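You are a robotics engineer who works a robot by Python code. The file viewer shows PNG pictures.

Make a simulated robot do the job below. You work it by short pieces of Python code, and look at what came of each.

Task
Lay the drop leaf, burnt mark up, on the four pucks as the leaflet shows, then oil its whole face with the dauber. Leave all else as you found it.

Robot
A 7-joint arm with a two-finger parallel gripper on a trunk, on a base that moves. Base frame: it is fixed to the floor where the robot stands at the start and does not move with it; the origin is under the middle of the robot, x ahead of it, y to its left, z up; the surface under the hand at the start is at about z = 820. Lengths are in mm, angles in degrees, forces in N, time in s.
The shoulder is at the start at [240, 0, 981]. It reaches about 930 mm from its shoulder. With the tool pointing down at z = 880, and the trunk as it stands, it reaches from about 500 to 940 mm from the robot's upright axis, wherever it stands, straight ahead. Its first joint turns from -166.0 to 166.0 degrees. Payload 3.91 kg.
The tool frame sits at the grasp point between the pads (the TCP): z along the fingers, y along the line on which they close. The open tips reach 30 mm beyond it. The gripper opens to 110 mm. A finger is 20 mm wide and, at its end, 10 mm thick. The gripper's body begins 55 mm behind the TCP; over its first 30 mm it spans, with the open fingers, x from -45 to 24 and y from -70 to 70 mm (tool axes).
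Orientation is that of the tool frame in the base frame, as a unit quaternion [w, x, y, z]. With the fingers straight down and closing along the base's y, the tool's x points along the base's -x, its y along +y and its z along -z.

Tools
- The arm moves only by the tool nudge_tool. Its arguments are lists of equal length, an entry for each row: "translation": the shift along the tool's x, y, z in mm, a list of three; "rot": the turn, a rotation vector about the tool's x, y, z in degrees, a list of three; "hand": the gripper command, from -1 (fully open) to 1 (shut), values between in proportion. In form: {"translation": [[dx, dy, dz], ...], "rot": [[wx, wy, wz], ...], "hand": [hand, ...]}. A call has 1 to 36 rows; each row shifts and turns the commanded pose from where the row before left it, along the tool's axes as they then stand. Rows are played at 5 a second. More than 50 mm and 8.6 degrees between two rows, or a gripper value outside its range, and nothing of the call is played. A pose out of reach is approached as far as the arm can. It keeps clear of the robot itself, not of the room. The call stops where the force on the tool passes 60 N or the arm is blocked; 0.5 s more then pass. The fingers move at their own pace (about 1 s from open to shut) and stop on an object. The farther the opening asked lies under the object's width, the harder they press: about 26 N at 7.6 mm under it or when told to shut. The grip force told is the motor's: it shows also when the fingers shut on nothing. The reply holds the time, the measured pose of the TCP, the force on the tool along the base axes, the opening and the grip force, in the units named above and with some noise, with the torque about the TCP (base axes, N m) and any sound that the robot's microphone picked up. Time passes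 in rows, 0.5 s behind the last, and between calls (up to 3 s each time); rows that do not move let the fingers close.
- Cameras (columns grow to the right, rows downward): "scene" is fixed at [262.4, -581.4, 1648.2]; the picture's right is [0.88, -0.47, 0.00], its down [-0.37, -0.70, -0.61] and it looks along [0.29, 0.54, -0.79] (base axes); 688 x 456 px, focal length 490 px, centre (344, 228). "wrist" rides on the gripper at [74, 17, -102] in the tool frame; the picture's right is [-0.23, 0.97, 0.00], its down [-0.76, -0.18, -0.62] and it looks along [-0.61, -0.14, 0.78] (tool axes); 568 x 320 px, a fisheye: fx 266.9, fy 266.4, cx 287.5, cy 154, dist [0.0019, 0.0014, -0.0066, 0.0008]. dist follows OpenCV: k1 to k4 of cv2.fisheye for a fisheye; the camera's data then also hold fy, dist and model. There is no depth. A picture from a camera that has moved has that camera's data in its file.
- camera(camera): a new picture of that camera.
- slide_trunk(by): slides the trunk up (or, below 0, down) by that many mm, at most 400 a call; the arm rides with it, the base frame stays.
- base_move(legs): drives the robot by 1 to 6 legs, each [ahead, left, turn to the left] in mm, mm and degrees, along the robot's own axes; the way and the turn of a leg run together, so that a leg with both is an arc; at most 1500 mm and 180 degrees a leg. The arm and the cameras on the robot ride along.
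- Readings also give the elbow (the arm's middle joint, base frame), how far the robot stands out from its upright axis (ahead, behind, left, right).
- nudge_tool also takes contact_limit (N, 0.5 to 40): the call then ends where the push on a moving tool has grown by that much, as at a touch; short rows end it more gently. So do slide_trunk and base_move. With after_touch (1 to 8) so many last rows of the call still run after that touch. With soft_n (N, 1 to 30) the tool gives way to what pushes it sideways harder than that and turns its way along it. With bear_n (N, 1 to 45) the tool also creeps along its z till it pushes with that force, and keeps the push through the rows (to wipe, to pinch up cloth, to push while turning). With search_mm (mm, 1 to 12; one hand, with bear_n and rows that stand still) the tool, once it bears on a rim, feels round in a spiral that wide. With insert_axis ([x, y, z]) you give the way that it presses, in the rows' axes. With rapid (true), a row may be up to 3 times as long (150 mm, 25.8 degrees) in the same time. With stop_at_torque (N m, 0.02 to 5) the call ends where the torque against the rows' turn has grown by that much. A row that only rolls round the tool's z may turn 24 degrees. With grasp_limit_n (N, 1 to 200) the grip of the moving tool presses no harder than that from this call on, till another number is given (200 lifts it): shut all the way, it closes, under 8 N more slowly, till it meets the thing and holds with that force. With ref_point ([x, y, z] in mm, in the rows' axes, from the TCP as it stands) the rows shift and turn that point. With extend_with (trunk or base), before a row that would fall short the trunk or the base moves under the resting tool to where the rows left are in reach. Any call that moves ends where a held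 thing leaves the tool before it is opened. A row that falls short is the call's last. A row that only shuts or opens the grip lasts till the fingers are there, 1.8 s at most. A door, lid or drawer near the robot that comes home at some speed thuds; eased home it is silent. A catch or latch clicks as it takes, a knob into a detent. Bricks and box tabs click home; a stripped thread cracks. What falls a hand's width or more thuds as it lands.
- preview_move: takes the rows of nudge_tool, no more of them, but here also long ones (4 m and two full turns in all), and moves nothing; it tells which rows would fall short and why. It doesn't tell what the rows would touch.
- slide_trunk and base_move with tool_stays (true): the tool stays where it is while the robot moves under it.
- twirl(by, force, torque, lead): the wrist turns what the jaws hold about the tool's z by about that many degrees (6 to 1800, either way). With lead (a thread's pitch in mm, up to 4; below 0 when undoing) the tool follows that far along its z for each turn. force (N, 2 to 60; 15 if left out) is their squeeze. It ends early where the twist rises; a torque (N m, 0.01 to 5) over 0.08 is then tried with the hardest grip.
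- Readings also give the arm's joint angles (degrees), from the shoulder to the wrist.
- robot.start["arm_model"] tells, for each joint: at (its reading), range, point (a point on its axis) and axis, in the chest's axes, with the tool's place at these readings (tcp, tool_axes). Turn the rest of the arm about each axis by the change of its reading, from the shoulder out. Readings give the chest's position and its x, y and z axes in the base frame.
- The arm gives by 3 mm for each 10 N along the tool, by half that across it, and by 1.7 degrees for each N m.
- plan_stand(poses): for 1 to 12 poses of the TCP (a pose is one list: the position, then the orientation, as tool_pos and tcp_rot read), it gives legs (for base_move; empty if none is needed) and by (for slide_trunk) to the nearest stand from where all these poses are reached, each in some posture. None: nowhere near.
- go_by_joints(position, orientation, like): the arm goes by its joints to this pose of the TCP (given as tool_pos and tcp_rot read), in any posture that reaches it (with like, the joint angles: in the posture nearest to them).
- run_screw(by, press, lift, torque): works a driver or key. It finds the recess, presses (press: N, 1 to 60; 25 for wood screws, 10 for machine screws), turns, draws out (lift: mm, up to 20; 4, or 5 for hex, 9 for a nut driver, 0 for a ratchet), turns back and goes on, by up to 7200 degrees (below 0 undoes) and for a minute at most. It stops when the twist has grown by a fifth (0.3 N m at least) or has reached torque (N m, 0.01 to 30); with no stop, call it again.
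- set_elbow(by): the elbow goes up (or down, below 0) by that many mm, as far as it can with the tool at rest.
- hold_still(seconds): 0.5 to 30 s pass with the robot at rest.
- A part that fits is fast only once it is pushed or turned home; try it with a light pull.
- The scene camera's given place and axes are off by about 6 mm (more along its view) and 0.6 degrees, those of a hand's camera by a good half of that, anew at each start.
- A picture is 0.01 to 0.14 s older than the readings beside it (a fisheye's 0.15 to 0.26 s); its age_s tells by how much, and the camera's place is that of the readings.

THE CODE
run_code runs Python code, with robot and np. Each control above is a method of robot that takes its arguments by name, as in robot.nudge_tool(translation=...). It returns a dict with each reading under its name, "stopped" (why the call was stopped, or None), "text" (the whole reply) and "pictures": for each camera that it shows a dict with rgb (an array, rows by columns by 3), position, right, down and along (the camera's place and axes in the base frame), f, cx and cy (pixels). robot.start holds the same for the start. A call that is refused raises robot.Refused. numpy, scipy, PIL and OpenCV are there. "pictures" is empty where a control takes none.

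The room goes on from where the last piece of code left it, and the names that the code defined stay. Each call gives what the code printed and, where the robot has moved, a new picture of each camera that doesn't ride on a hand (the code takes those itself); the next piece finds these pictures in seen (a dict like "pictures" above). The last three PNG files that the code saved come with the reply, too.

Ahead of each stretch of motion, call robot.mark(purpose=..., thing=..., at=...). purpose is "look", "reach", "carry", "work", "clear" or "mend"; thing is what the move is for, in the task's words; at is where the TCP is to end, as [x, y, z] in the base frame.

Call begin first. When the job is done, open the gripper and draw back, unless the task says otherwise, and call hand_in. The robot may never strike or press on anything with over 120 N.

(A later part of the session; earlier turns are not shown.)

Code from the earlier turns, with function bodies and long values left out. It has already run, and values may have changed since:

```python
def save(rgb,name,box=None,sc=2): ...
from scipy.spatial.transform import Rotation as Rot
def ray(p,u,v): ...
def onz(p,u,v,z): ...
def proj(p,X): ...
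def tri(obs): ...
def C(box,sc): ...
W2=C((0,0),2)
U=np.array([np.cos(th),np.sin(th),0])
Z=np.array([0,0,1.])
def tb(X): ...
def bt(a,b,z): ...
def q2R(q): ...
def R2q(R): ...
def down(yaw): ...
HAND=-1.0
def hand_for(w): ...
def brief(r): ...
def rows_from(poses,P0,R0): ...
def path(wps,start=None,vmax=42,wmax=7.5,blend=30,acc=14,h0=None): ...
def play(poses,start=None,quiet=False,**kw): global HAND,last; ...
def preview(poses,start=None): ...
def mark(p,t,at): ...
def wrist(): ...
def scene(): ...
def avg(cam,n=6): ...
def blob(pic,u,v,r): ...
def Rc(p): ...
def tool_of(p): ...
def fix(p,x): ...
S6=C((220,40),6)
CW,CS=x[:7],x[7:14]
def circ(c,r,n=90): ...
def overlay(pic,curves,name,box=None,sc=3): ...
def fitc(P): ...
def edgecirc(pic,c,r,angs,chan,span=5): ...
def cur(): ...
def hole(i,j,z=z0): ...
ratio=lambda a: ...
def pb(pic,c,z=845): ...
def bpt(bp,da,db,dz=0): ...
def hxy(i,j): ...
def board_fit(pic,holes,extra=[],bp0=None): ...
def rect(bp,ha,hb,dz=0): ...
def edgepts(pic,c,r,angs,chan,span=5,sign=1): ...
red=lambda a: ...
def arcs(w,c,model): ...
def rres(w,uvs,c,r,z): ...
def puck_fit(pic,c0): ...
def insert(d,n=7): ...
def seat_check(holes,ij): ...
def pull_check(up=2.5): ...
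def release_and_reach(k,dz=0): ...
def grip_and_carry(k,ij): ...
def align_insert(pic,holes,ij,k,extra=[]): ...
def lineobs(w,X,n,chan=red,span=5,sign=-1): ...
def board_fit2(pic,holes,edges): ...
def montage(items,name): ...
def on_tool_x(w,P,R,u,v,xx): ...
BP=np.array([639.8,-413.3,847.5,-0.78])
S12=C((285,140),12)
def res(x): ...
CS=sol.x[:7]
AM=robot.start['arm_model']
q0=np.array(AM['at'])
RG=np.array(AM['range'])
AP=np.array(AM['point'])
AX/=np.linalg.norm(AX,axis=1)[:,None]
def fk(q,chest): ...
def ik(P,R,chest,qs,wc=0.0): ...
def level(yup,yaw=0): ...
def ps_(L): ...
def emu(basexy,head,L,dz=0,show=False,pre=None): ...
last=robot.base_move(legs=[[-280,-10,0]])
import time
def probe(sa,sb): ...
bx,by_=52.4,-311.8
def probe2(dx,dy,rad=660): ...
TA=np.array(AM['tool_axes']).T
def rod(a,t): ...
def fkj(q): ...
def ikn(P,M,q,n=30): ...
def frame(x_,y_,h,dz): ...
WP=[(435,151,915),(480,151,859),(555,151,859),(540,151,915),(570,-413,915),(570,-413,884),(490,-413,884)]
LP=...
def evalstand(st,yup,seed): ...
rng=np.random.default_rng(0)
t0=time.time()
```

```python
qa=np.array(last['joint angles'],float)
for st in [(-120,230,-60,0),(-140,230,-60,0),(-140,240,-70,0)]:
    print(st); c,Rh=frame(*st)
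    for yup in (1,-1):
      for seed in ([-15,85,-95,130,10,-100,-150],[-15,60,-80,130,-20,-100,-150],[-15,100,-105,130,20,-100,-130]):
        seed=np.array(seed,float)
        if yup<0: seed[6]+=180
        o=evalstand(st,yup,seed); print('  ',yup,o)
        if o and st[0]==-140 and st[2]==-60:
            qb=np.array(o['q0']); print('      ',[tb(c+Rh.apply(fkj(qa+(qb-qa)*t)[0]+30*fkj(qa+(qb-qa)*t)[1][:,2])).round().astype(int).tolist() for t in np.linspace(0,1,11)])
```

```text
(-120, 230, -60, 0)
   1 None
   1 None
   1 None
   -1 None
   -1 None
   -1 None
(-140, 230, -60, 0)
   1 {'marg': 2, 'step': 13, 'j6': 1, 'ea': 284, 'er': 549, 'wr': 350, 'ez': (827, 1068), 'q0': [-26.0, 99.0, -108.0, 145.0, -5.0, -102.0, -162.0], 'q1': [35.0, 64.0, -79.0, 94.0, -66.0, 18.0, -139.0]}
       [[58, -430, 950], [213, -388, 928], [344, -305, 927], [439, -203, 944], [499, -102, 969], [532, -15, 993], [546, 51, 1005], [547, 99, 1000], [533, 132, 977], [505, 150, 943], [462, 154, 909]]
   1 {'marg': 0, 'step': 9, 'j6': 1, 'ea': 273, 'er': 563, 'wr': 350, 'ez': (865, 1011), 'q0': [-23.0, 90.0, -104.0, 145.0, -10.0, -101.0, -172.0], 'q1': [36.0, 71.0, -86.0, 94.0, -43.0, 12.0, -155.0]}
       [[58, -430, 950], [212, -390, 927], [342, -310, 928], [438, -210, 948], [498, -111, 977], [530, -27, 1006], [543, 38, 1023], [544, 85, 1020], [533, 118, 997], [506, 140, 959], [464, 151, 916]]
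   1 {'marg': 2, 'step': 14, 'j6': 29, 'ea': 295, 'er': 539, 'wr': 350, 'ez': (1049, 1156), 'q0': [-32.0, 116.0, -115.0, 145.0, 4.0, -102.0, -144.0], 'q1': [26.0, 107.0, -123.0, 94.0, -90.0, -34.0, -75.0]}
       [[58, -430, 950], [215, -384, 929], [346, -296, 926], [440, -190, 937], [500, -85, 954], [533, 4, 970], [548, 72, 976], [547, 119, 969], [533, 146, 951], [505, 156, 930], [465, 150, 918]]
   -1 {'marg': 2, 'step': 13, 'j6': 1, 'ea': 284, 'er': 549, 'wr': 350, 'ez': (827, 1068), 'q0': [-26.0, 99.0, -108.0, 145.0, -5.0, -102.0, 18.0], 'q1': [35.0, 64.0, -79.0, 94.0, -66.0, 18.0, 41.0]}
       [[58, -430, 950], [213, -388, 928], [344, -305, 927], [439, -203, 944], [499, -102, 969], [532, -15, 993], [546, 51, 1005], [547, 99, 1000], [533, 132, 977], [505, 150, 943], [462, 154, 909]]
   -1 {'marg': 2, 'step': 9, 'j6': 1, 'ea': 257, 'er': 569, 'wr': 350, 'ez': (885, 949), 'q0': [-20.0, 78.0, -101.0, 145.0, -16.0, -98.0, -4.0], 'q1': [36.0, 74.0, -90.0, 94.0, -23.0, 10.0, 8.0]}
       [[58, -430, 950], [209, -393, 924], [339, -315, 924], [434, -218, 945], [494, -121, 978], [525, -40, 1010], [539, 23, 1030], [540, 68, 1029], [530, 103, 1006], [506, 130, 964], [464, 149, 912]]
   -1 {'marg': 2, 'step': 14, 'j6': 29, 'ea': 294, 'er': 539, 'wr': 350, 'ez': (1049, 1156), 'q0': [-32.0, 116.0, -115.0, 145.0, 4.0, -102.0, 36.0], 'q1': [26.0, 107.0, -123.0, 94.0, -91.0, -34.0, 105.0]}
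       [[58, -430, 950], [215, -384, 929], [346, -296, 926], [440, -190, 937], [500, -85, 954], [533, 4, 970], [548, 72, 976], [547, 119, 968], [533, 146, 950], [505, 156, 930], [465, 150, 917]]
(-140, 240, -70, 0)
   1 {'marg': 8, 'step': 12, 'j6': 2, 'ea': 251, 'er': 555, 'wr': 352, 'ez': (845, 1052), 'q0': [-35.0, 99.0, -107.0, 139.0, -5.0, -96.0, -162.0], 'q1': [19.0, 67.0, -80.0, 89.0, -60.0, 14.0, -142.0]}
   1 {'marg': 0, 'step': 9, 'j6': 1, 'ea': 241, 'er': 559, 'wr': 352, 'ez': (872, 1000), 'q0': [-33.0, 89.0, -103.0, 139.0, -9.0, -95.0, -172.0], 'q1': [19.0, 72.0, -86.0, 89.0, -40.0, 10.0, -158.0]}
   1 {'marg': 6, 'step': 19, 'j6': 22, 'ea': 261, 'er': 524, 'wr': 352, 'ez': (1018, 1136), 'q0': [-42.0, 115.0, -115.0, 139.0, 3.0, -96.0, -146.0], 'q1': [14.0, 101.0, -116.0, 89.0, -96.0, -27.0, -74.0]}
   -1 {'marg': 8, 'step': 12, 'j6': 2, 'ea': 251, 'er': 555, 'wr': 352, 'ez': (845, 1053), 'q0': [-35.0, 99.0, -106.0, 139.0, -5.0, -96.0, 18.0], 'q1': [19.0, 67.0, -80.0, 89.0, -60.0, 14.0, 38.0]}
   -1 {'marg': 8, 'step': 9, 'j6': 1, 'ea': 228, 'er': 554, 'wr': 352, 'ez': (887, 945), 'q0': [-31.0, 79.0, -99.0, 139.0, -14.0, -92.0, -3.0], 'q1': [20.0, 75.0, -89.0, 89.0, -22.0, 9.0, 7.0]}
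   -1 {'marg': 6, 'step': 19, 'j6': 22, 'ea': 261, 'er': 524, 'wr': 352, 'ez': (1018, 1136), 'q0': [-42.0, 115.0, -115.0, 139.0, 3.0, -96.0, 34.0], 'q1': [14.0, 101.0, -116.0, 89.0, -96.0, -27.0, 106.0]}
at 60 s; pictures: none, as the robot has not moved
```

```python
def leg(p0,p1):
    d=Rot.from_euler('z',-p0[2],degrees=True).apply([p1[0]-p0[0],p1[1]-p0[1],0])[:2]; t=np.radians(p1[2]-p0[2])
    if abs(t)>1e-3: d=np.linalg.solve(np.array([[np.sin(t),-(1-np.cos(t))],[1-np.cos(t),np.sin(t)]])/t,d)
    return [float(d[0]),float(d[1]),float(p1[2]-p0[2])]
b0_=list(last['robot x, y, heading']); b1=[110,-190,b0_[2]]; b2=[70,70,-35]
mark('reach','drop leaf',bt(555,151,859))
last=robot.base_move(legs=[leg(b0_,b1),leg(b1,b2)]); brief(last); print(last['robot x, y, heading'])
if last['stopped'] is None and np.hypot(*(np.array(last['robot x, y, heading'][:2])-b2[:2]))<35:
    last=robot.base_move(legs=[leg(list(last['robot x, y, heading']),[-140,240,-70])]); brief(last); print(last['robot x, y, heading'])
pw=wrist(); save(pw['rgb'],'a.png')
```

```text
t 63.4 pos [ 578.7 -408.6  979.4] tb [ 517.  -484.3  979.4] F [0.3, 0.4, -0.2] T [-0.03, 0.04, 0.0] open 58.0 ff 0.1 stop None
   q [67.2, 105.8, -71.9, 102.7, -70.0, 103.0, -147.3] elbow [229.3, -410.8, 1090.2] rot [0.002, 0.232, 0.973, 0.003]
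   # stops so far: 1
[69.2, 67.4, -34.9]
t 65.8 pos [   0.9 -444.1  979.5] tb [ -60.1 -440.   979.5] F [0.4, -0.7, -0.5] T [0.01, 0.01, 0.02] open 58.0 ff 0.1 stop None
   q [67.2, 105.8, -71.9, 102.7, -69.9, 103.0, -147.3] elbow [-287.5, -246.5, 1087.8] rot [0.003, 0.514, 0.858, 0.001]
   # stops so far: 1
[-141.4, 239.9, -69.3]
at 66 s; pictures: scene, a.png
```

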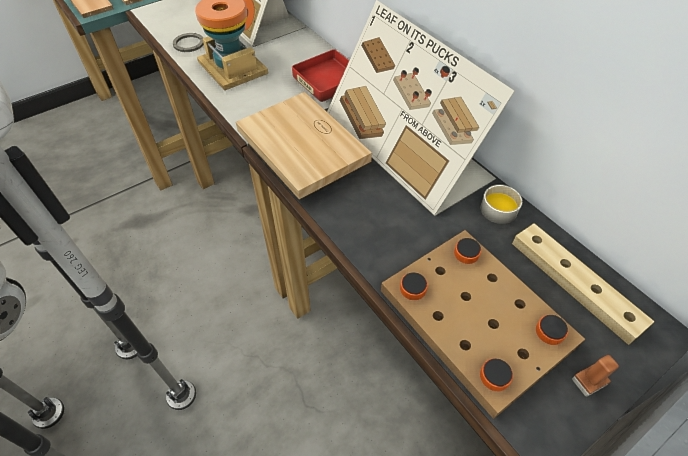

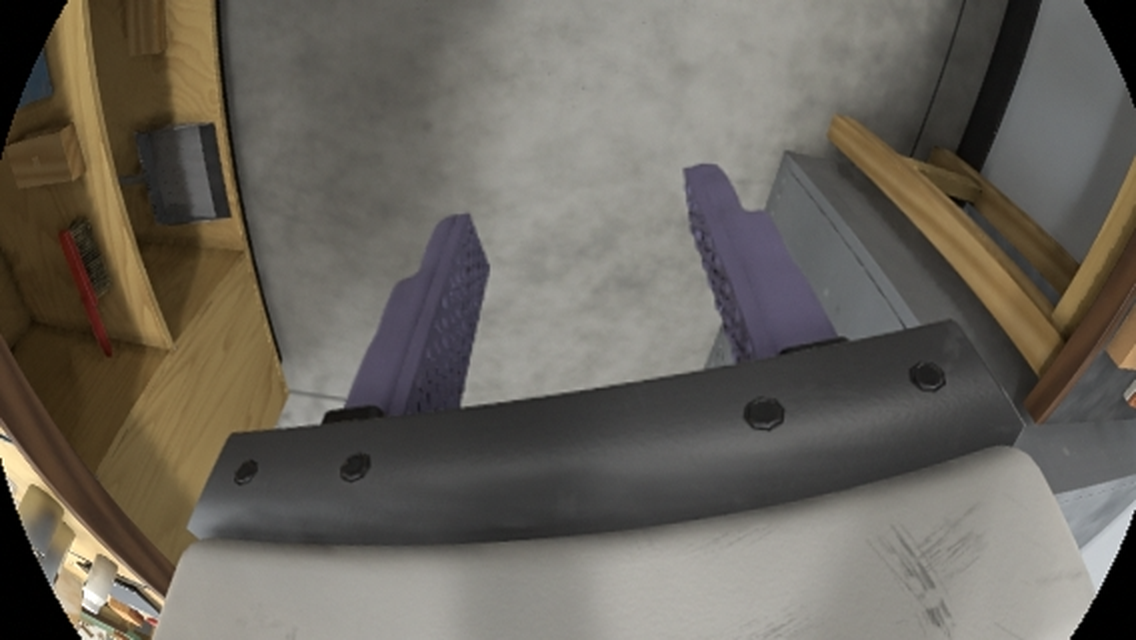

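```python
ps3=avg('scene')
c=np.array(last['chest position']); Rh=Rot.from_matrix(np.array(last['chest axes']).T); print(c,last['chest axes'],frame(*last['robot x, y, heading'],0)[0])
qa=np.array(last['joint angles'],float); print(c+Rh.apply(fkj(qa)[0]),last['tool_pos'])
Tj=bt(435,151,900); Rj=level(1)
qb,e,_=ikn(Rh.inv().apply(Tj-c),(Rh.inv()*Rj).as_matrix(),[-38,108,-111,139,0,-96,-153.]); print(qb,e)
for t in np.linspace(0,1,13):
    p,M,Pp,_=fkj(qa+(qb-qa)*t); print(tb(c+Rh.apply(p+30*M[:,2])).round(),tb(c+Rh.apply(p+M@[0,-45,30])).round(),tb(c+Rh.apply(Pp[3])).round())
```

```text
[-93.7 107.4 981.7] [[0.3478, -0.9376, 0.0002], [0.9376, 0.3478, 0.0001], [-0.0001, 0.0002, 1.0]] [-92.3 109.9 981.5]
[   2.  -444.5  980.6] [0.9, -444.1, 979.5]
[ -39.5  106.4 -113.3  137.8   -2.2  -97.  -152.1] 0.0009599723493824895
[ -59. -441.  951.] [-101. -456.  950.] [-318. -204. 1090.]
[  80. -431.  931.] [  43. -454.  921.] [-279. -242. 1089.]
[ 209. -386.  924.] [ 179. -414.  906.] [-236. -274. 1087.]
[ 317. -317.  929.] [ 296. -347.  903.] [-188. -299. 1085.]
[ 401. -237.  942.] [ 389. -264.  909.] [-137. -316. 1084.]
[ 462. -155.  959.] [ 456. -178.  921.] [ -83. -325. 1082.]
[502. -80. 973.] [501. -97. 932.] [ -30. -325. 1080.]
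[526. -15. 981.] [528. -25. 937.] [  24. -318. 1078.]
[537.  39. 978.] [540.  35. 934.] [  75. -302. 1077.]
[536.  83. 966.] [539.  82. 921.] [ 123. -278. 1075.]
[524. 116. 945.] [526. 117. 900.] [ 167. -247. 1073.]
[500. 138. 921.] [500. 140. 876.] [ 206. -210. 1072.]
[465. 151. 900.] [465. 151. 855.] [ 239. -168. 1070.]
at 66 s; pictures: none, as the robot has not moved
```

```python
Tj=bt(432,151,918)
qb,e,_=ikn(Rh.inv().apply(Tj-c),(Rh.inv()*Rj).as_matrix(),qb); print(qb,e)
mark('reach','drop leaf',bt(555,151,859))
last=robot.go_by_joints(position=[float(x) for x in Tj],orientation=R2q(Rj),like=[float(x) for x in qb]); brief(last)
pw16=wrist(); save(pw16['rgb'],'a.png')
preview([(bt(*p),Rj,HAND) for p in WP[1:]])
```

```text
[ -38.4  108.1 -110.3  139.     0.4  -96.5 -153. ] 0.002289549299335075
t 70.8 pos [406.6 209.5 917.9] tb [431.5 151.6 917.9] F [0.0, 0.1, -0.1] T [0.02, 0.0, -0.01] open 58.0 ff 0.1 stop None
   q [-38.2, 108.1, -110.2, 139.2, 0.4, -96.5, -153.0] elbow [251.6, -139.4, 1083.3] rot [0.465, 0.464, 0.534, 0.533]
   # stops so far: 1
every row is in reach
at 71 s; pictures: scene, a.png
```

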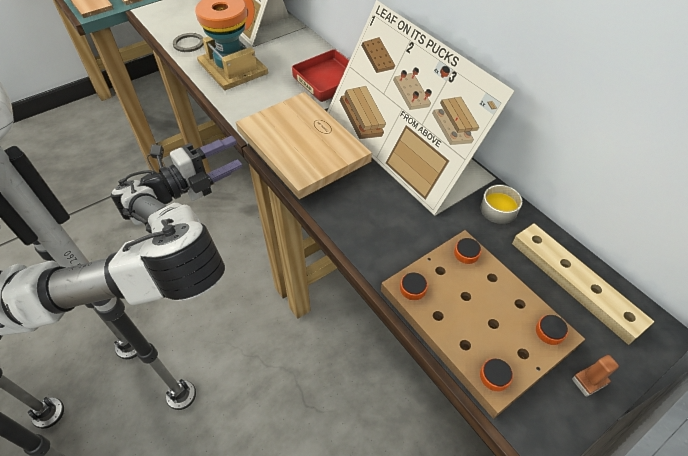

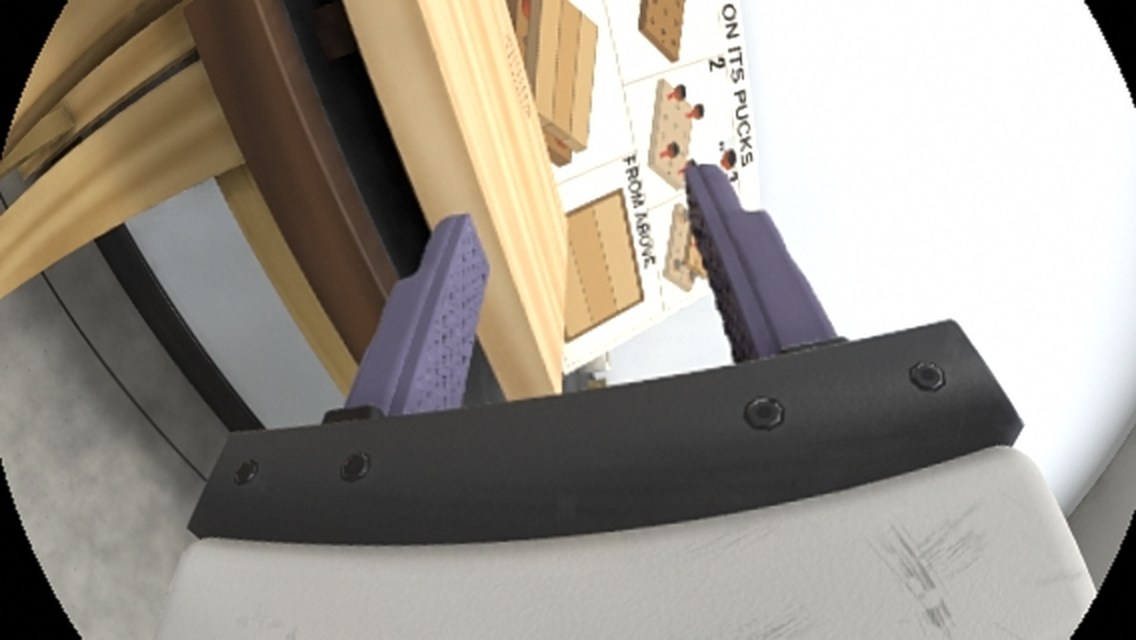

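```python
w=fix(pw16,CW)
print('batten',[tb(onz(w,*W2(*q),821)) for q in [(316,10),(331,60)]])
HG=hand_for(40)
pp=path([(bt(455,151,865),Rj,HG),(bt(472,151,859),Rj,HG)],acc=9)
play(pp+[pp[-1]])
pw17=avg('wrist'); w=fix(pw17,CW); print(tb(tool_of(pw17)[0]))
g=dict(w); g['rgb']=255*(w['rgb']/255)**0.6
ln=lambda a,z:[bt(a,b,z) for b in np.linspace(11,291,30)]
overlay(g,[ln(524,872.7),ln(524,845),ln(513,821)],'a.png',(100,0,420,230),4)
save(pw17['rgb'],'b.png')
```

```text
batten [array([556.7, 231.2, 821. ]), array([553.3, 207.2, 821. ])]
t 72.3 pos [447.9 215.1 860.1] tb [473.2 151.5 860.1] F [0.4, -0.3, -0.2] T [0.0, -0.01, 0.02] open 39.5 ff 0.0 stop None
   q [-41.6, 102.8, -118.7, 129.7, -7.4, -92.1, -149.8] elbow [267.4, -126.0, 1047.1] rot [0.463, 0.463, 0.533, 0.535]
   # joints allow a turn about the tool's z of: [360.0, -40.0]
   # stops so far: 1
[473.1 150.9 859.6]
at 72 s; pictures: scene, a.png, b.png
```

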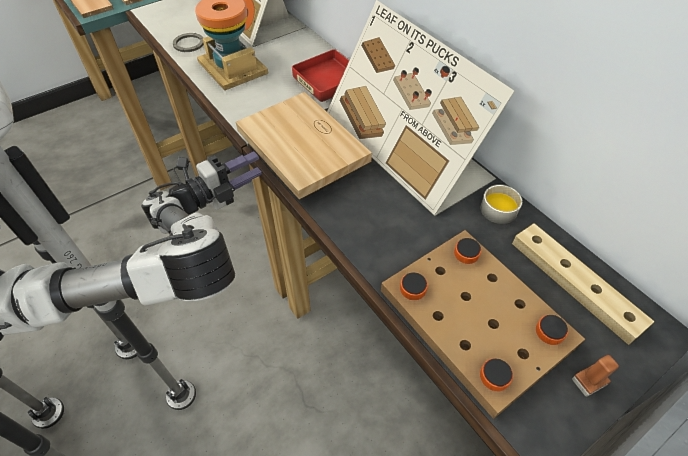

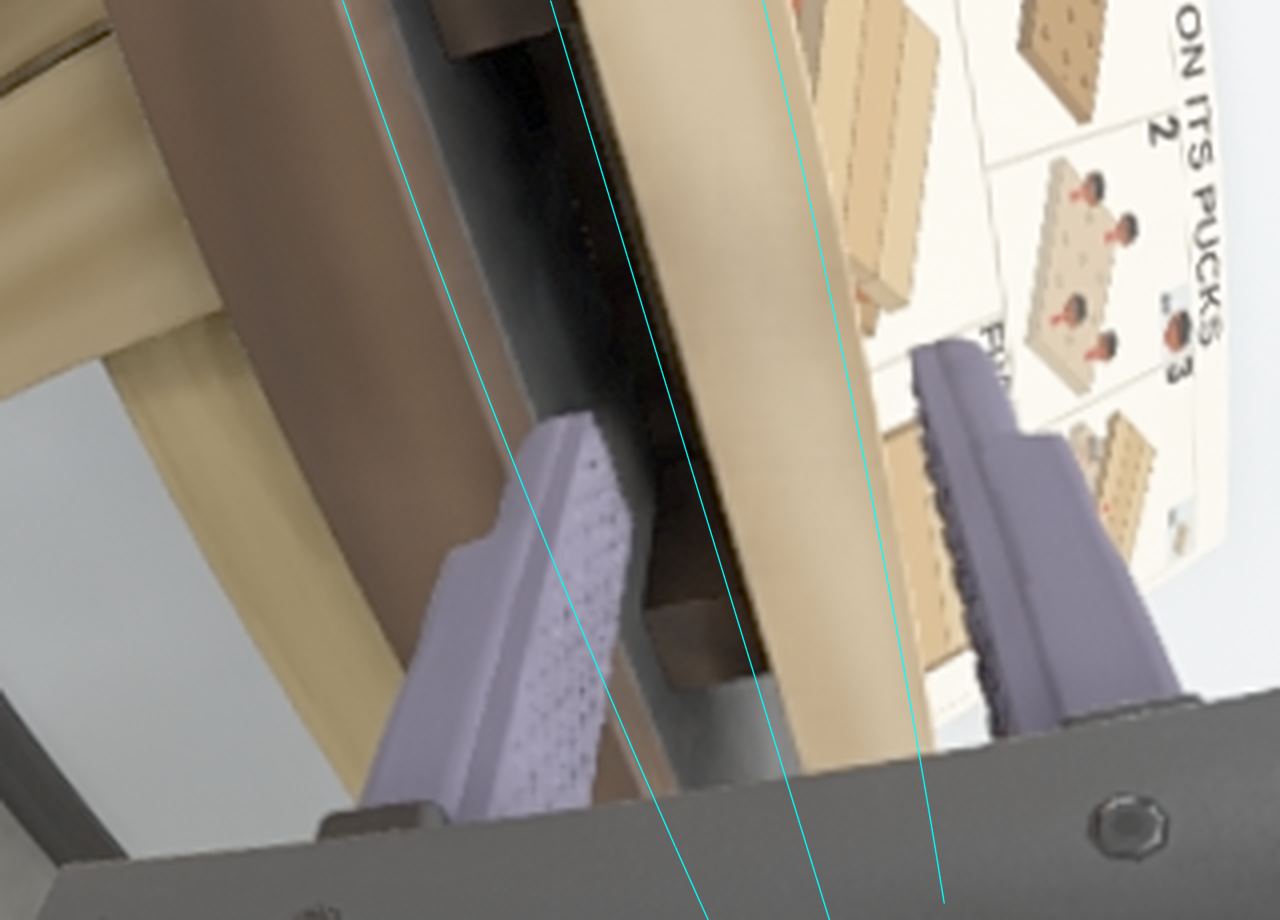

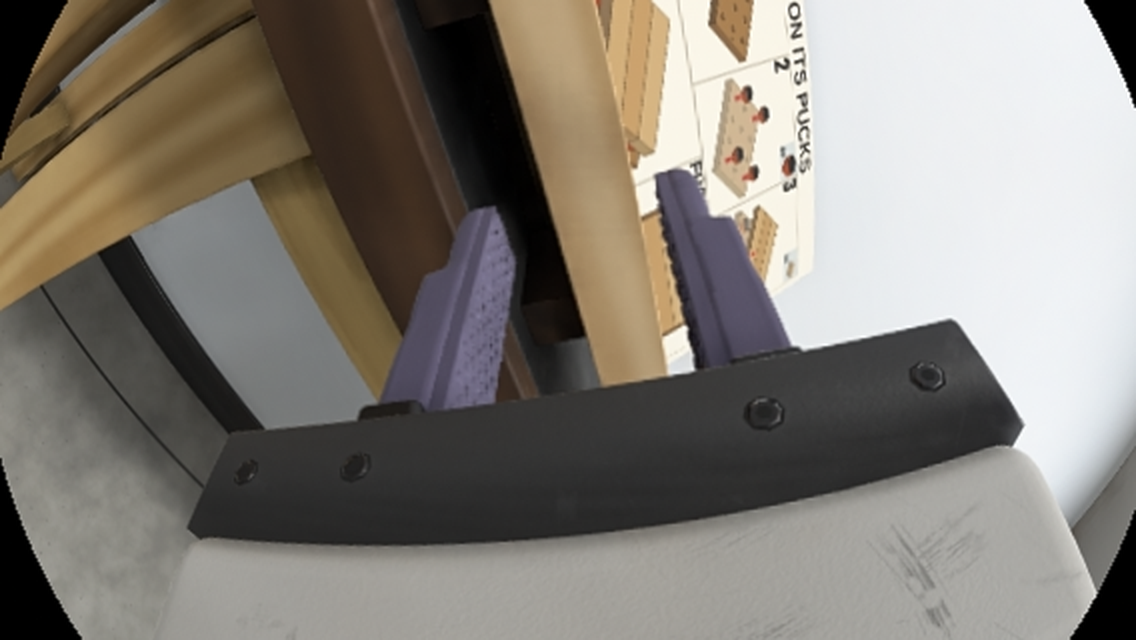

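```python
w16=fix(pw16,CW); w17=fix(pw17,CW); G=C((100,0),4)
def ona(w,u,v,a):
    r=ray(w,u,v); o=w['position']; return tb(o+r*(a-o@U)/(r@U))
def line_az(obs):
    A_=[];b_=[]
    for w,uv in obs:
        r=tb(ray(w,*uv)); o=tb(w['position']); A_.append([-r[2]/r[0],1]); b_.append(o[2]-o[0]*r[2]/r[0])
    return np.linalg.lstsq(np.array(A_),np.array(b_),rcond=None)[0]
bot=[(w,lineobs(w,bt(524,b,848),Z,sign=1,span=6)) for w,bs in ((w16,(225,200,175,150)),(w17,(215,190,165,140,115,90))) for b in bs]
print([ona(w,*uv,524) for w,uv in bot],line_az(bot))
top=[(w17,G(790,60)),(w17,G(850,290)),(w17,G(905,600)),(w16,W2(420,0)),(w16,W2(455,110)),(w16,W2(530,340))]
print([ona(w,*uv,524) for w,uv in top],line_az(top))
te=[(w17,G(340,5)),(w17,G(440,290)),(w17,G(640,760)),(w16,W2(250,0)),(w16,W2(330,180))]
print([ona(w,*uv,513) for w,uv in te],line_az(te))
print('battens',[tb(onz(w17,*G(*q),821)) for q in [(452,58),(643,607),(680,690)]])
sc3=fix(ps3,CS)
def leaf_fit(w,L0,z,sides='NFLR',span=7):
    E=[]; L0=np.array([L0[0],L0[1],z,L0[2]])
    spec=dict(F=[((100,b),(1,0)) for b in np.linspace(-120,120,9)],L=[((a,140),(0,1)) for a in np.linspace(-80,80,9)],R=[((a,-140),(0,-1)) for a in np.linspace(-80,80,9)])
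    return spec
for z in (872,875): print([tb(onz(sc3,*uv,z)) for uv in (S6(94,495),S12(166,610),S12(1044,151),S6(506,313))])
```

```text
[array([524. , 225. , 848.4]), array([524. , 200. , 848.2]), array([524. , 175. , 848.2]), array([524., 150., 848.]), array([524., 215., 845.]), array([524. , 190. , 848.7]), array([524. , 165. , 848.6]), array([524. , 140. , 848.5]), array([524. , 115. , 848.5]), array([524.,  90., 849.])] [524.1 848.1]
[array([524. , 198.2, 874.4]), array([524. , 162.3, 875.8]), array([524. , 103. , 875.2]), array([524. , 218.6, 876.3]), array([524. , 174.7, 875.7]), array([524. ,  58.2, 872.2])] [522.3 875.2]
[array([513. , 223.7, 820.5]), array([513. , 180.7, 820.1]), array([513. ,  85.2, 821.6]), array([513. , 244.3, 818.9]), array([513. , 165.7, 820.7])] [508.8 822.4]
battens [array([552. , 209.1, 821. ]), array([551.7,  91.9, 821. ]), array([556.4,  63.4, 821. ])]
[array([524.5, 290.8, 872. ]), array([524.8,  12. , 872. ]), array([724.2,  11.3, 872. ]), array([724.3, 291.1, 872. ])]
[array([523.2, 287.3, 875. ]), array([523.4,   9.5, 875. ]), array([722.1,   8.9, 875. ]), array([722.2, 287.6, 875. ])]
at 72 s; pictures: none, as the robot has not moved
```

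```python
Gp=bt(556,150.3,861.3)
mark('reach','drop leaf',Gp)
pp=path([(bt(485,150.3,861.3),Rj,HG),(Gp,Rj,HG)],vmax=16,acc=6,blend=5)
r=play(pp+[pp[-1]])
pw18=wrist(); save(pw18['rgb'],'b.png')
assert r['stopped'] is None and np.linalg.norm(r['force'])<4
P,R=cur()
r=play([(P,R,1)]*3)
pw19=wrist(); save(pw19['rgb'],'a.png'); ps4=avg('scene'); Pg,Rg=cur(); print(tb(Pg))
```

```text
t 74.3 pos [529.  225.8 859.8] tb [555.  150.9 859.8] F [-0.3, -0.3, -0.7] T [0.04, 0.04, -0.02] open 39.5 ff 0.0 stop None
   q [-43.9, 102.1, -117.6, 115.7, -5.9, -80.9, -149.6] elbow [274.4, -110.7, 1043.6] rot [0.466, 0.465, 0.532, 0.533]
   # joints allow a turn about the tool's z of: [360.0, -50.0]
   # stops so far: 1
t 75.5 pos [527.9 225.6 862.5] tb [553.9 150.9 862.5] F [0.0, -0.5, 3.3] T [0.0, 0.11, -0.03] open 27.8 ff 26.0 stop None
   q [-43.9, 102.2, -117.4, 115.7, -5.7, -80.8, -149.7] elbow [274.9, -114.6, 1043.1] rot [0.466, 0.465, 0.532, 0.532]
   # mean force: [-0.17, -0.36, 2.31]
   # joints allow a turn about the tool's z of: [360.0, -50.0]
   # stops so far: 1
[554.4 152.4 862.2]
at 76 s; pictures: scene, b.png, a.png
```

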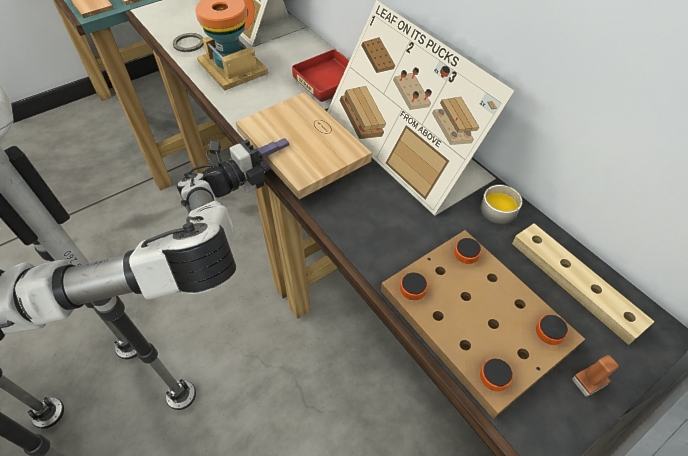

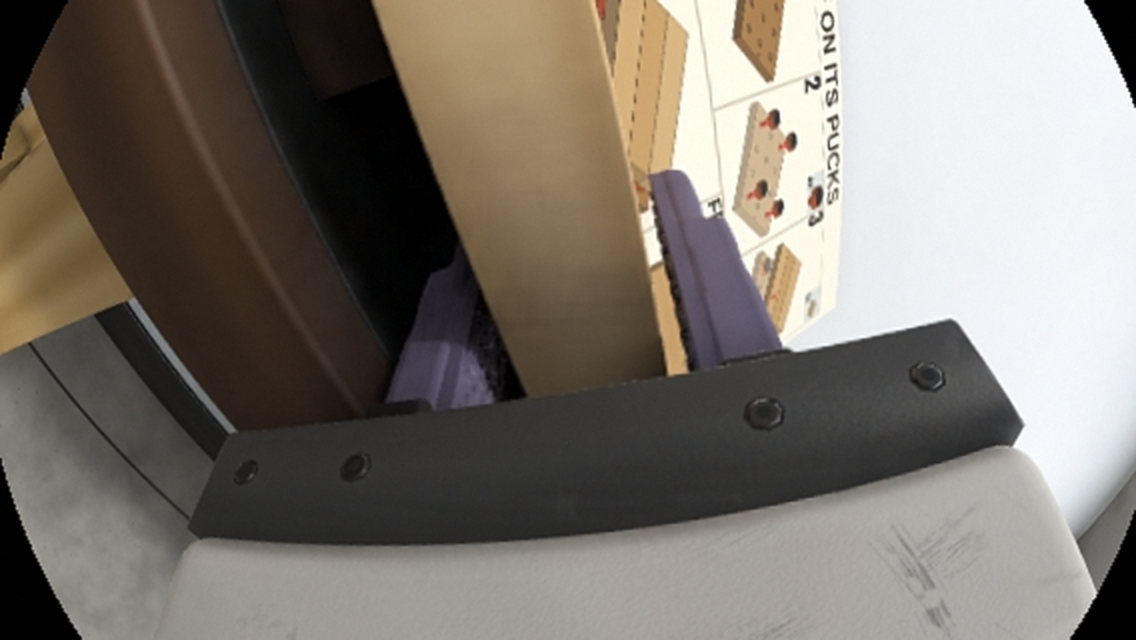

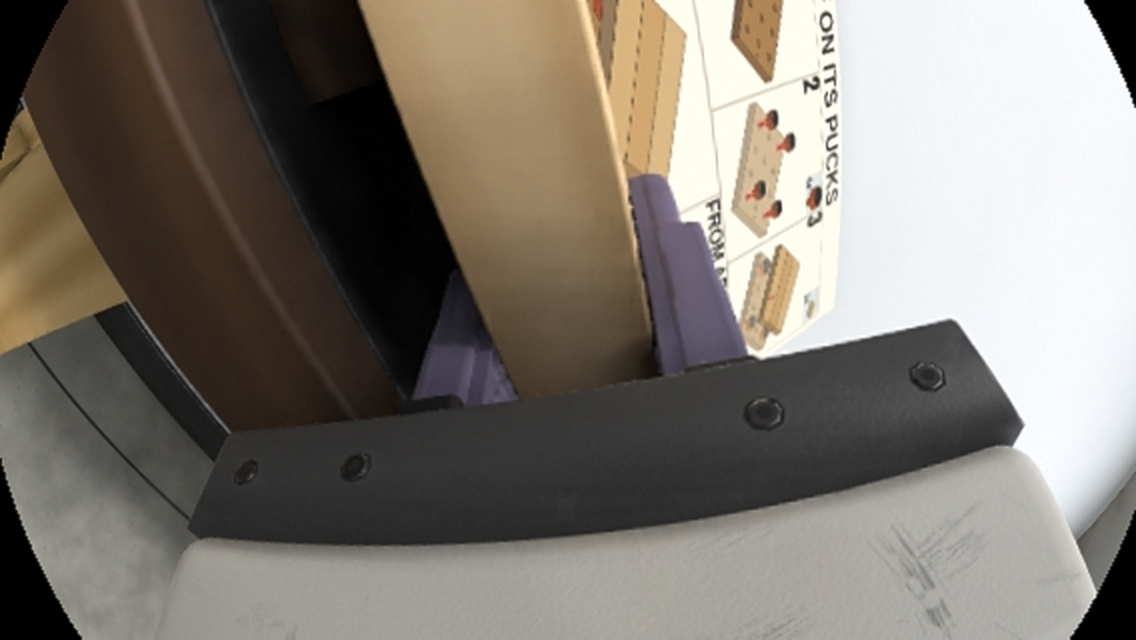

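```python
Rpl=level(1,-0.68)
LC=bt(623.7,150.3,0); off=Rot.from_euler('z',-0.68,degrees=True).apply(bt(554.5,151.2,0)-LC)
Gt=bt(BP[0],BP[1],883.5)+off; print(tb(Gt))
mark('carry','drop leaf',Gt)
P,R=cur()
pp=path([(P+[0,0,20],Rj,1),(bt(545,145,918),Rj,1)],vmax=18,acc=5,blend=10)
r=play(pp)
pw20=wrist(); save(pw20['rgb'],'a.png'); ps5=avg('scene'); 
def leaf_model(P,R,droop=0,dz=14):
    cs=[(-140,-31),(140,-31),(140,169),(-140,169),(-140,-31)]
    Rd=R*Rot.from_euler('x',droop,degrees=True)
    return [P+Rd.apply([a_-0.9,dz,b_]) for a_,b_ in cs]
P,R=cur(); print(tb(P),(Rj.inv()*R).as_rotvec(degrees=True))
overlay(fix(ps5,CS),[leaf_model(P,R)],'b.png',(200,60,400,220),6)
```

```text
[ 570.6 -411.6  883.5]
t 77.3 pos [521.9 217.1 916.7] tb [546.8 143.3 916.7] F [-0.7, -0.2, -6.8] T [-0.07, 0.52, -0.01] open 27.8 ff 25.8 stop None
   q [-39.9, 108.1, -111.6, 120.1, 0.4, -78.8, -152.1] elbow [256.5, -127.0, 1079.2] rot [0.462, 0.467, 0.534, 0.532]
   # joints allow a turn about the tool's z of: [360.0, -30.0]
   # stops so far: 1
[545.5 142.8 916.5] [ 0.2 -0.   0. ]
at 77 s; pictures: scene, a.png, b.png
```

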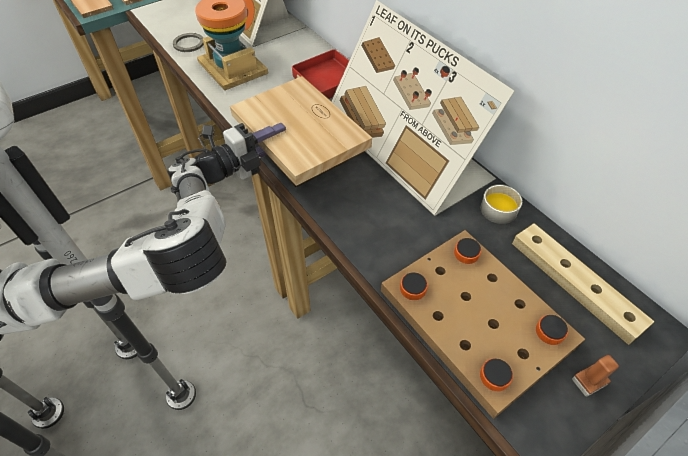

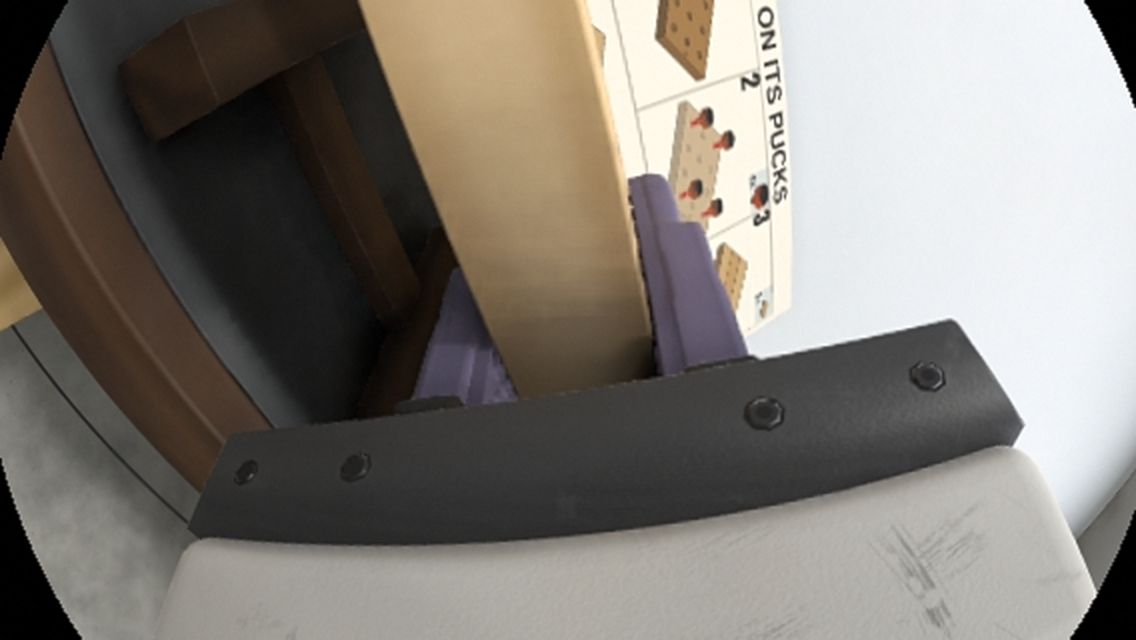

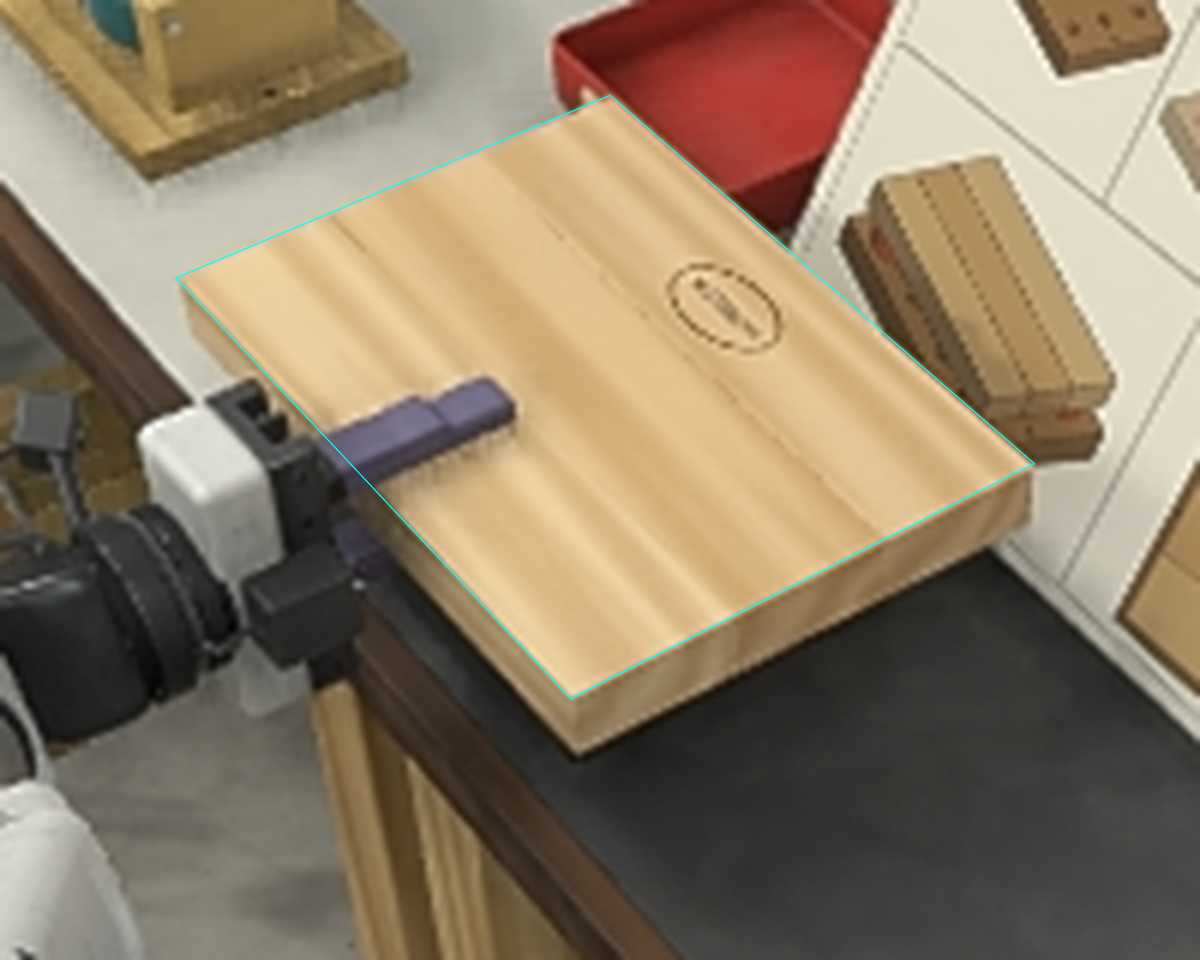

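```python
mark('carry','drop leaf',Gt)
pp=path([(bt(550,-200,918),level(1,-0.4),1),(np.array([Gt[0],Gt[1],916]),Rpl,1),(Gt+[0,0,10],Rpl,1)],vmax=36,acc=6,blend=20)
preview(pp)
r=play(pp+[pp[-1]])
pw21=wrist(); save(pw21['rgb'],'a.png'); ps6=avg('scene'); P,R=cur(); print(tb(P),(Rpl.inv()*R).as_rotvec(degrees=True))
overlay(fix(ps6,CS),[rect(BP,100,140,P[2]+14-BP[2]),rect(BP,110,150)],'b.png',(350,190,630,430),5)
```

```text
every row is in reach
t 82.7 pos [ 622.5 -328.5  893.3] tb [ 571.4 -410.9  893.3] F [-0.4, -0.4, -7.7] T [-0.04, 0.49, 0.01] open 27.8 ff 25.8 stop None
   q [4.7, 66.9, -72.9, 76.6, -69.7, 14.5, -136.1] elbow [60.2, -300.1, 847.4] rot [0.469, 0.469, 0.528, 0.53]
   # joints allow a turn about the tool's z of: [360.0, -40.0]
   # stops so far: 1
[ 571.  -411.2  893.6] [ 0.  -0.4  0.2]
at 83 s; pictures: scene, a.png, b.png
```

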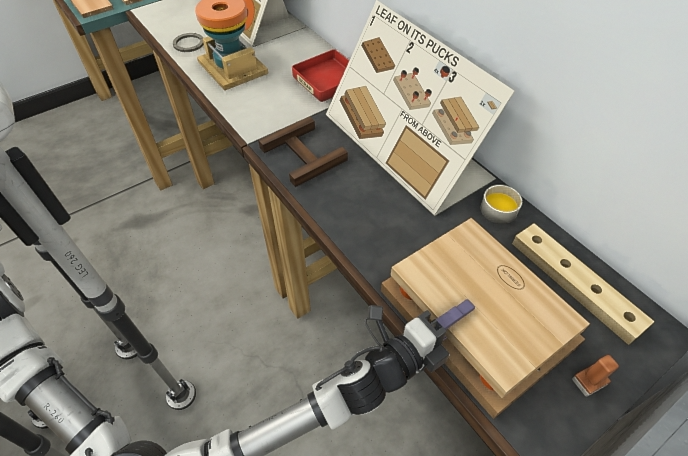

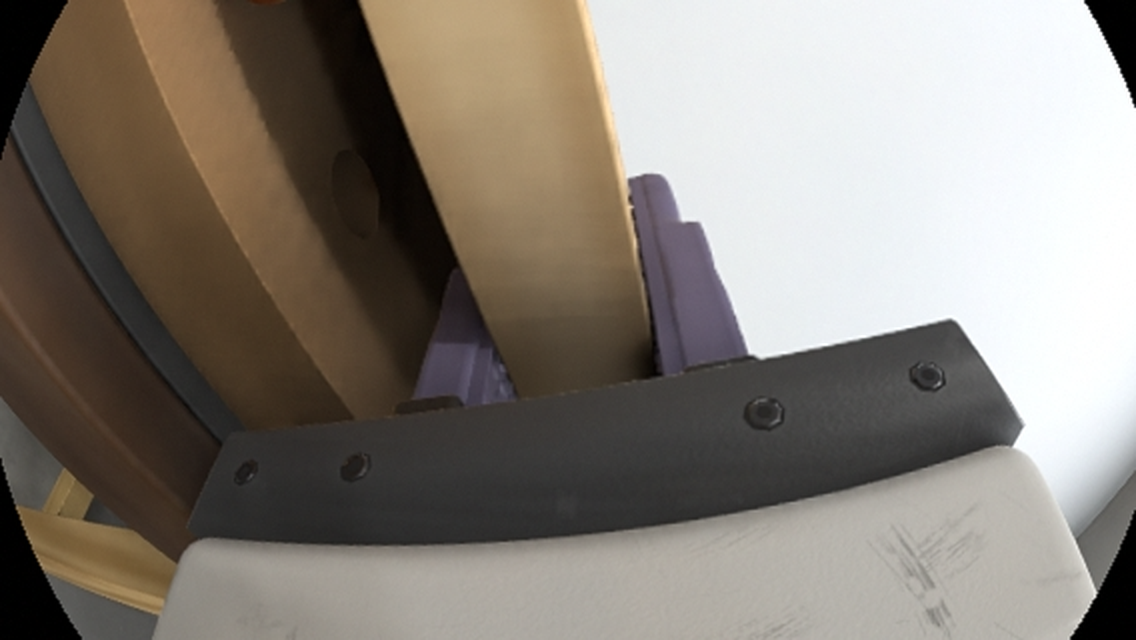

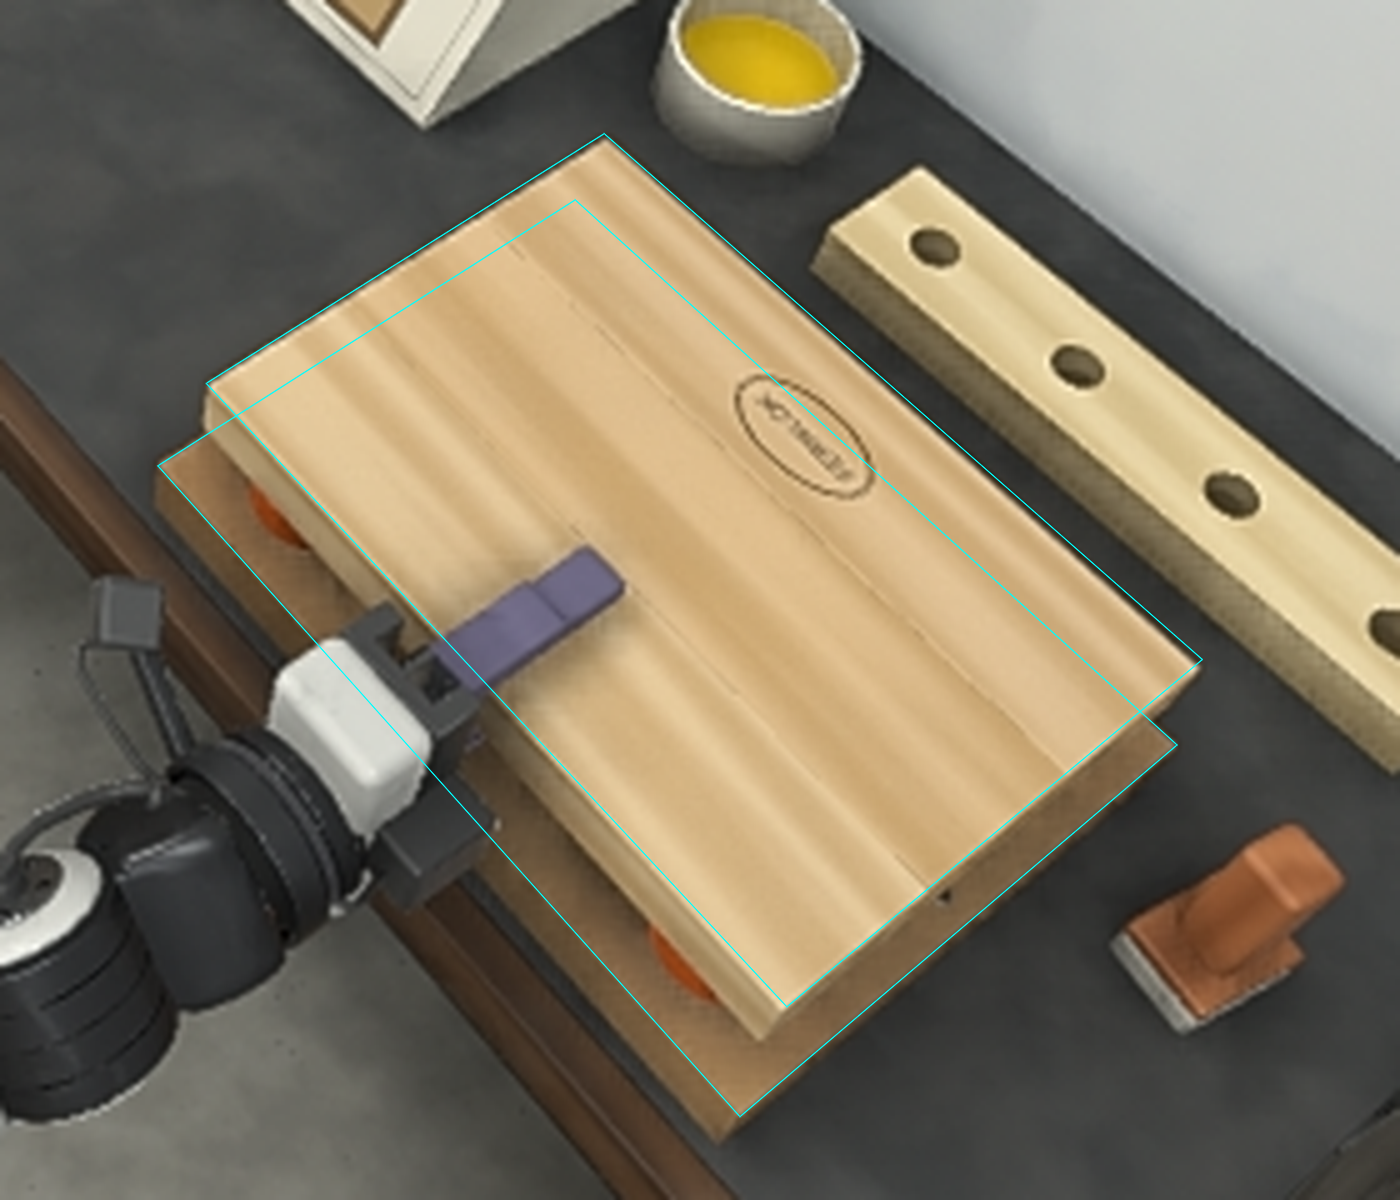

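```python
P,R=cur()
d=bt(0.3,0.7,0)
r=play([(P+d-[0,0,z],R,1) for z in (3,6,8.5,10.5,12,12,12)])
pw22=wrist(); save(pw22['rgb'],'a.png'); print(tb(cur()[0]))
```

```text
t 84.2 pos [ 621.4 -329.4  885.2] tb [ 570.2 -411.7  885.2] F [-0.8, 0.4, 2.5] T [-0.03, 0.63, -0.28] open 27.8 ff 25.4 stop None
   q [4.1, 65.1, -71.2, 75.8, -69.2, 15.9, -138.9] elbow [64.8, -294.6, 838.7] rot [0.468, 0.467, 0.53, 0.531]
   # mean force: [-0.83, 1.31, 2.81]
   # joints allow a turn about the tool's z of: [360.0, -40.0]
   # stops so far: 1
[ 569.6 -411.3  886.3]
at 84 s; pictures: scene, a.png
```

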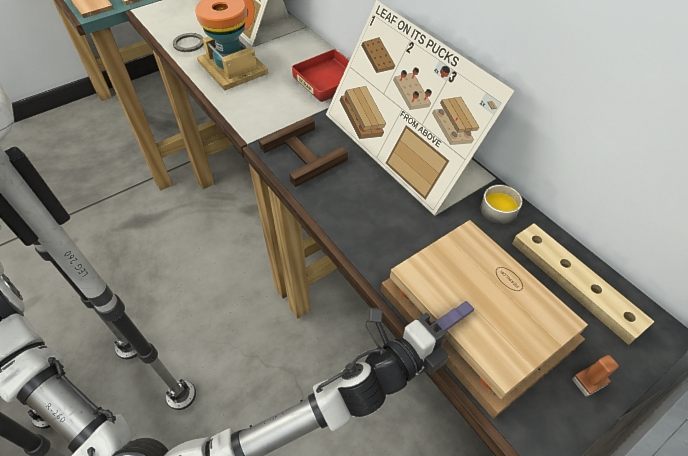

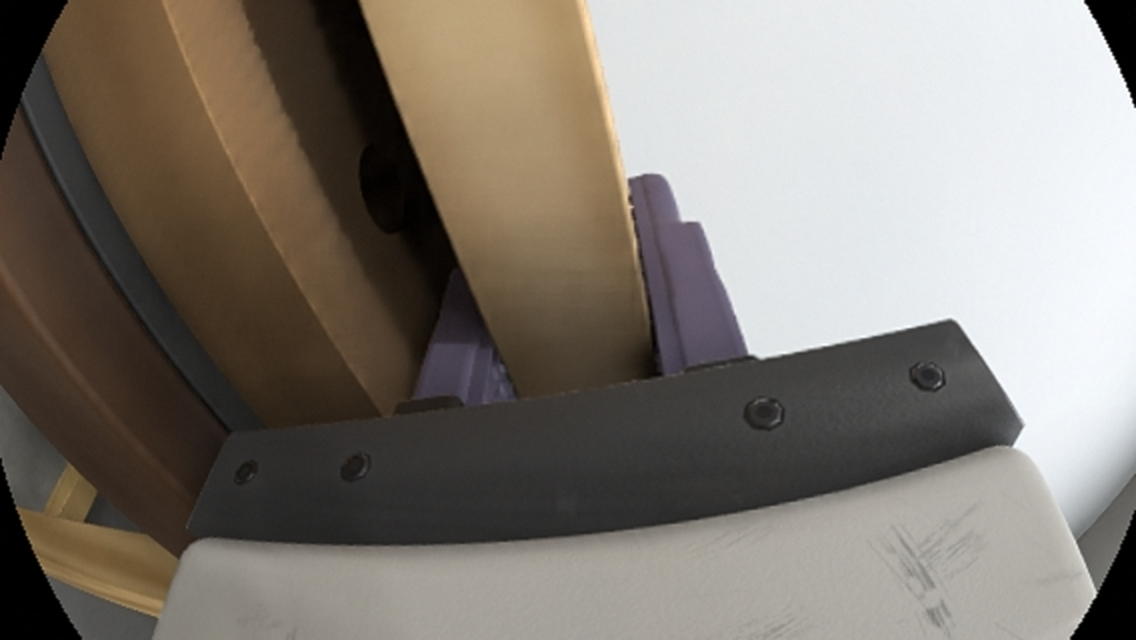

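```python
P,R=cur(); HW=hand_for(36.5); HD=hand_for(48)
Pe=bt(299,-348,1000); Re=down(-16.4)
mark('clear','drop leaf',Pe)
r=play([(P+[0,0,0.3],R,HW)]*3)
pw=wrist(); save(pw['rgb'],'a.png')
assert r['opening']>33 and np.linalg.norm(r['force'])<3
P,R=cur(); zt=Rpl.apply([0,0,1])
pp=path([(P-95*zt,Rpl,HW),(Pe,Re,HD)],blend=25,acc=10,vmax=44,wmax=8.2)
preview(pp)
r=play(pp)
ps7=avg('scene')
overlay(fix(ps7,CS),[rect(BP,100,140,50),rect(BP,110,150)],'b.png',(350,190,630,430),5)
```

```text
t 86.6 pos [ 621.7 -328.6  883.5] tb [ 570.6 -410.9  883.5] F [-0.7, 0.0, 2.1] T [0.01, 0.09, -0.02] open 36.6 ff 0.0 stop None
   q [4.0, 64.6, -70.8, 75.7, -69.2, 16.1, -139.5] elbow [64.5, -295.4, 837.4] rot [0.468, 0.467, 0.53, 0.532]
   # mean force: [0.26, 0.09, 0.46]
   # joints allow a turn about the tool's z of: [360.0, -30.0]
   # stops so far: 1
every row is in reach
t 90.8 pos [ 345.9 -301.9  998.6] tb [ 301.1 -346.6  998.6] F [0.6, -1.3, -0.2] T [0.01, -0.02, -0.01] open 47.0 ff 0.0 stop None
   q [17.3, 112.8, -78.8, 89.5, -66.9, 100.6, -156.3] elbow [-7.7, -312.4, 1124.0] rot [-0.001, 0.145, 0.989, 0.0]
   # joints allow a turn about the tool's z of: [330.0, -20.0]
   # stops so far: 1
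at 91 s; pictures: scene, a.png, b.png
```

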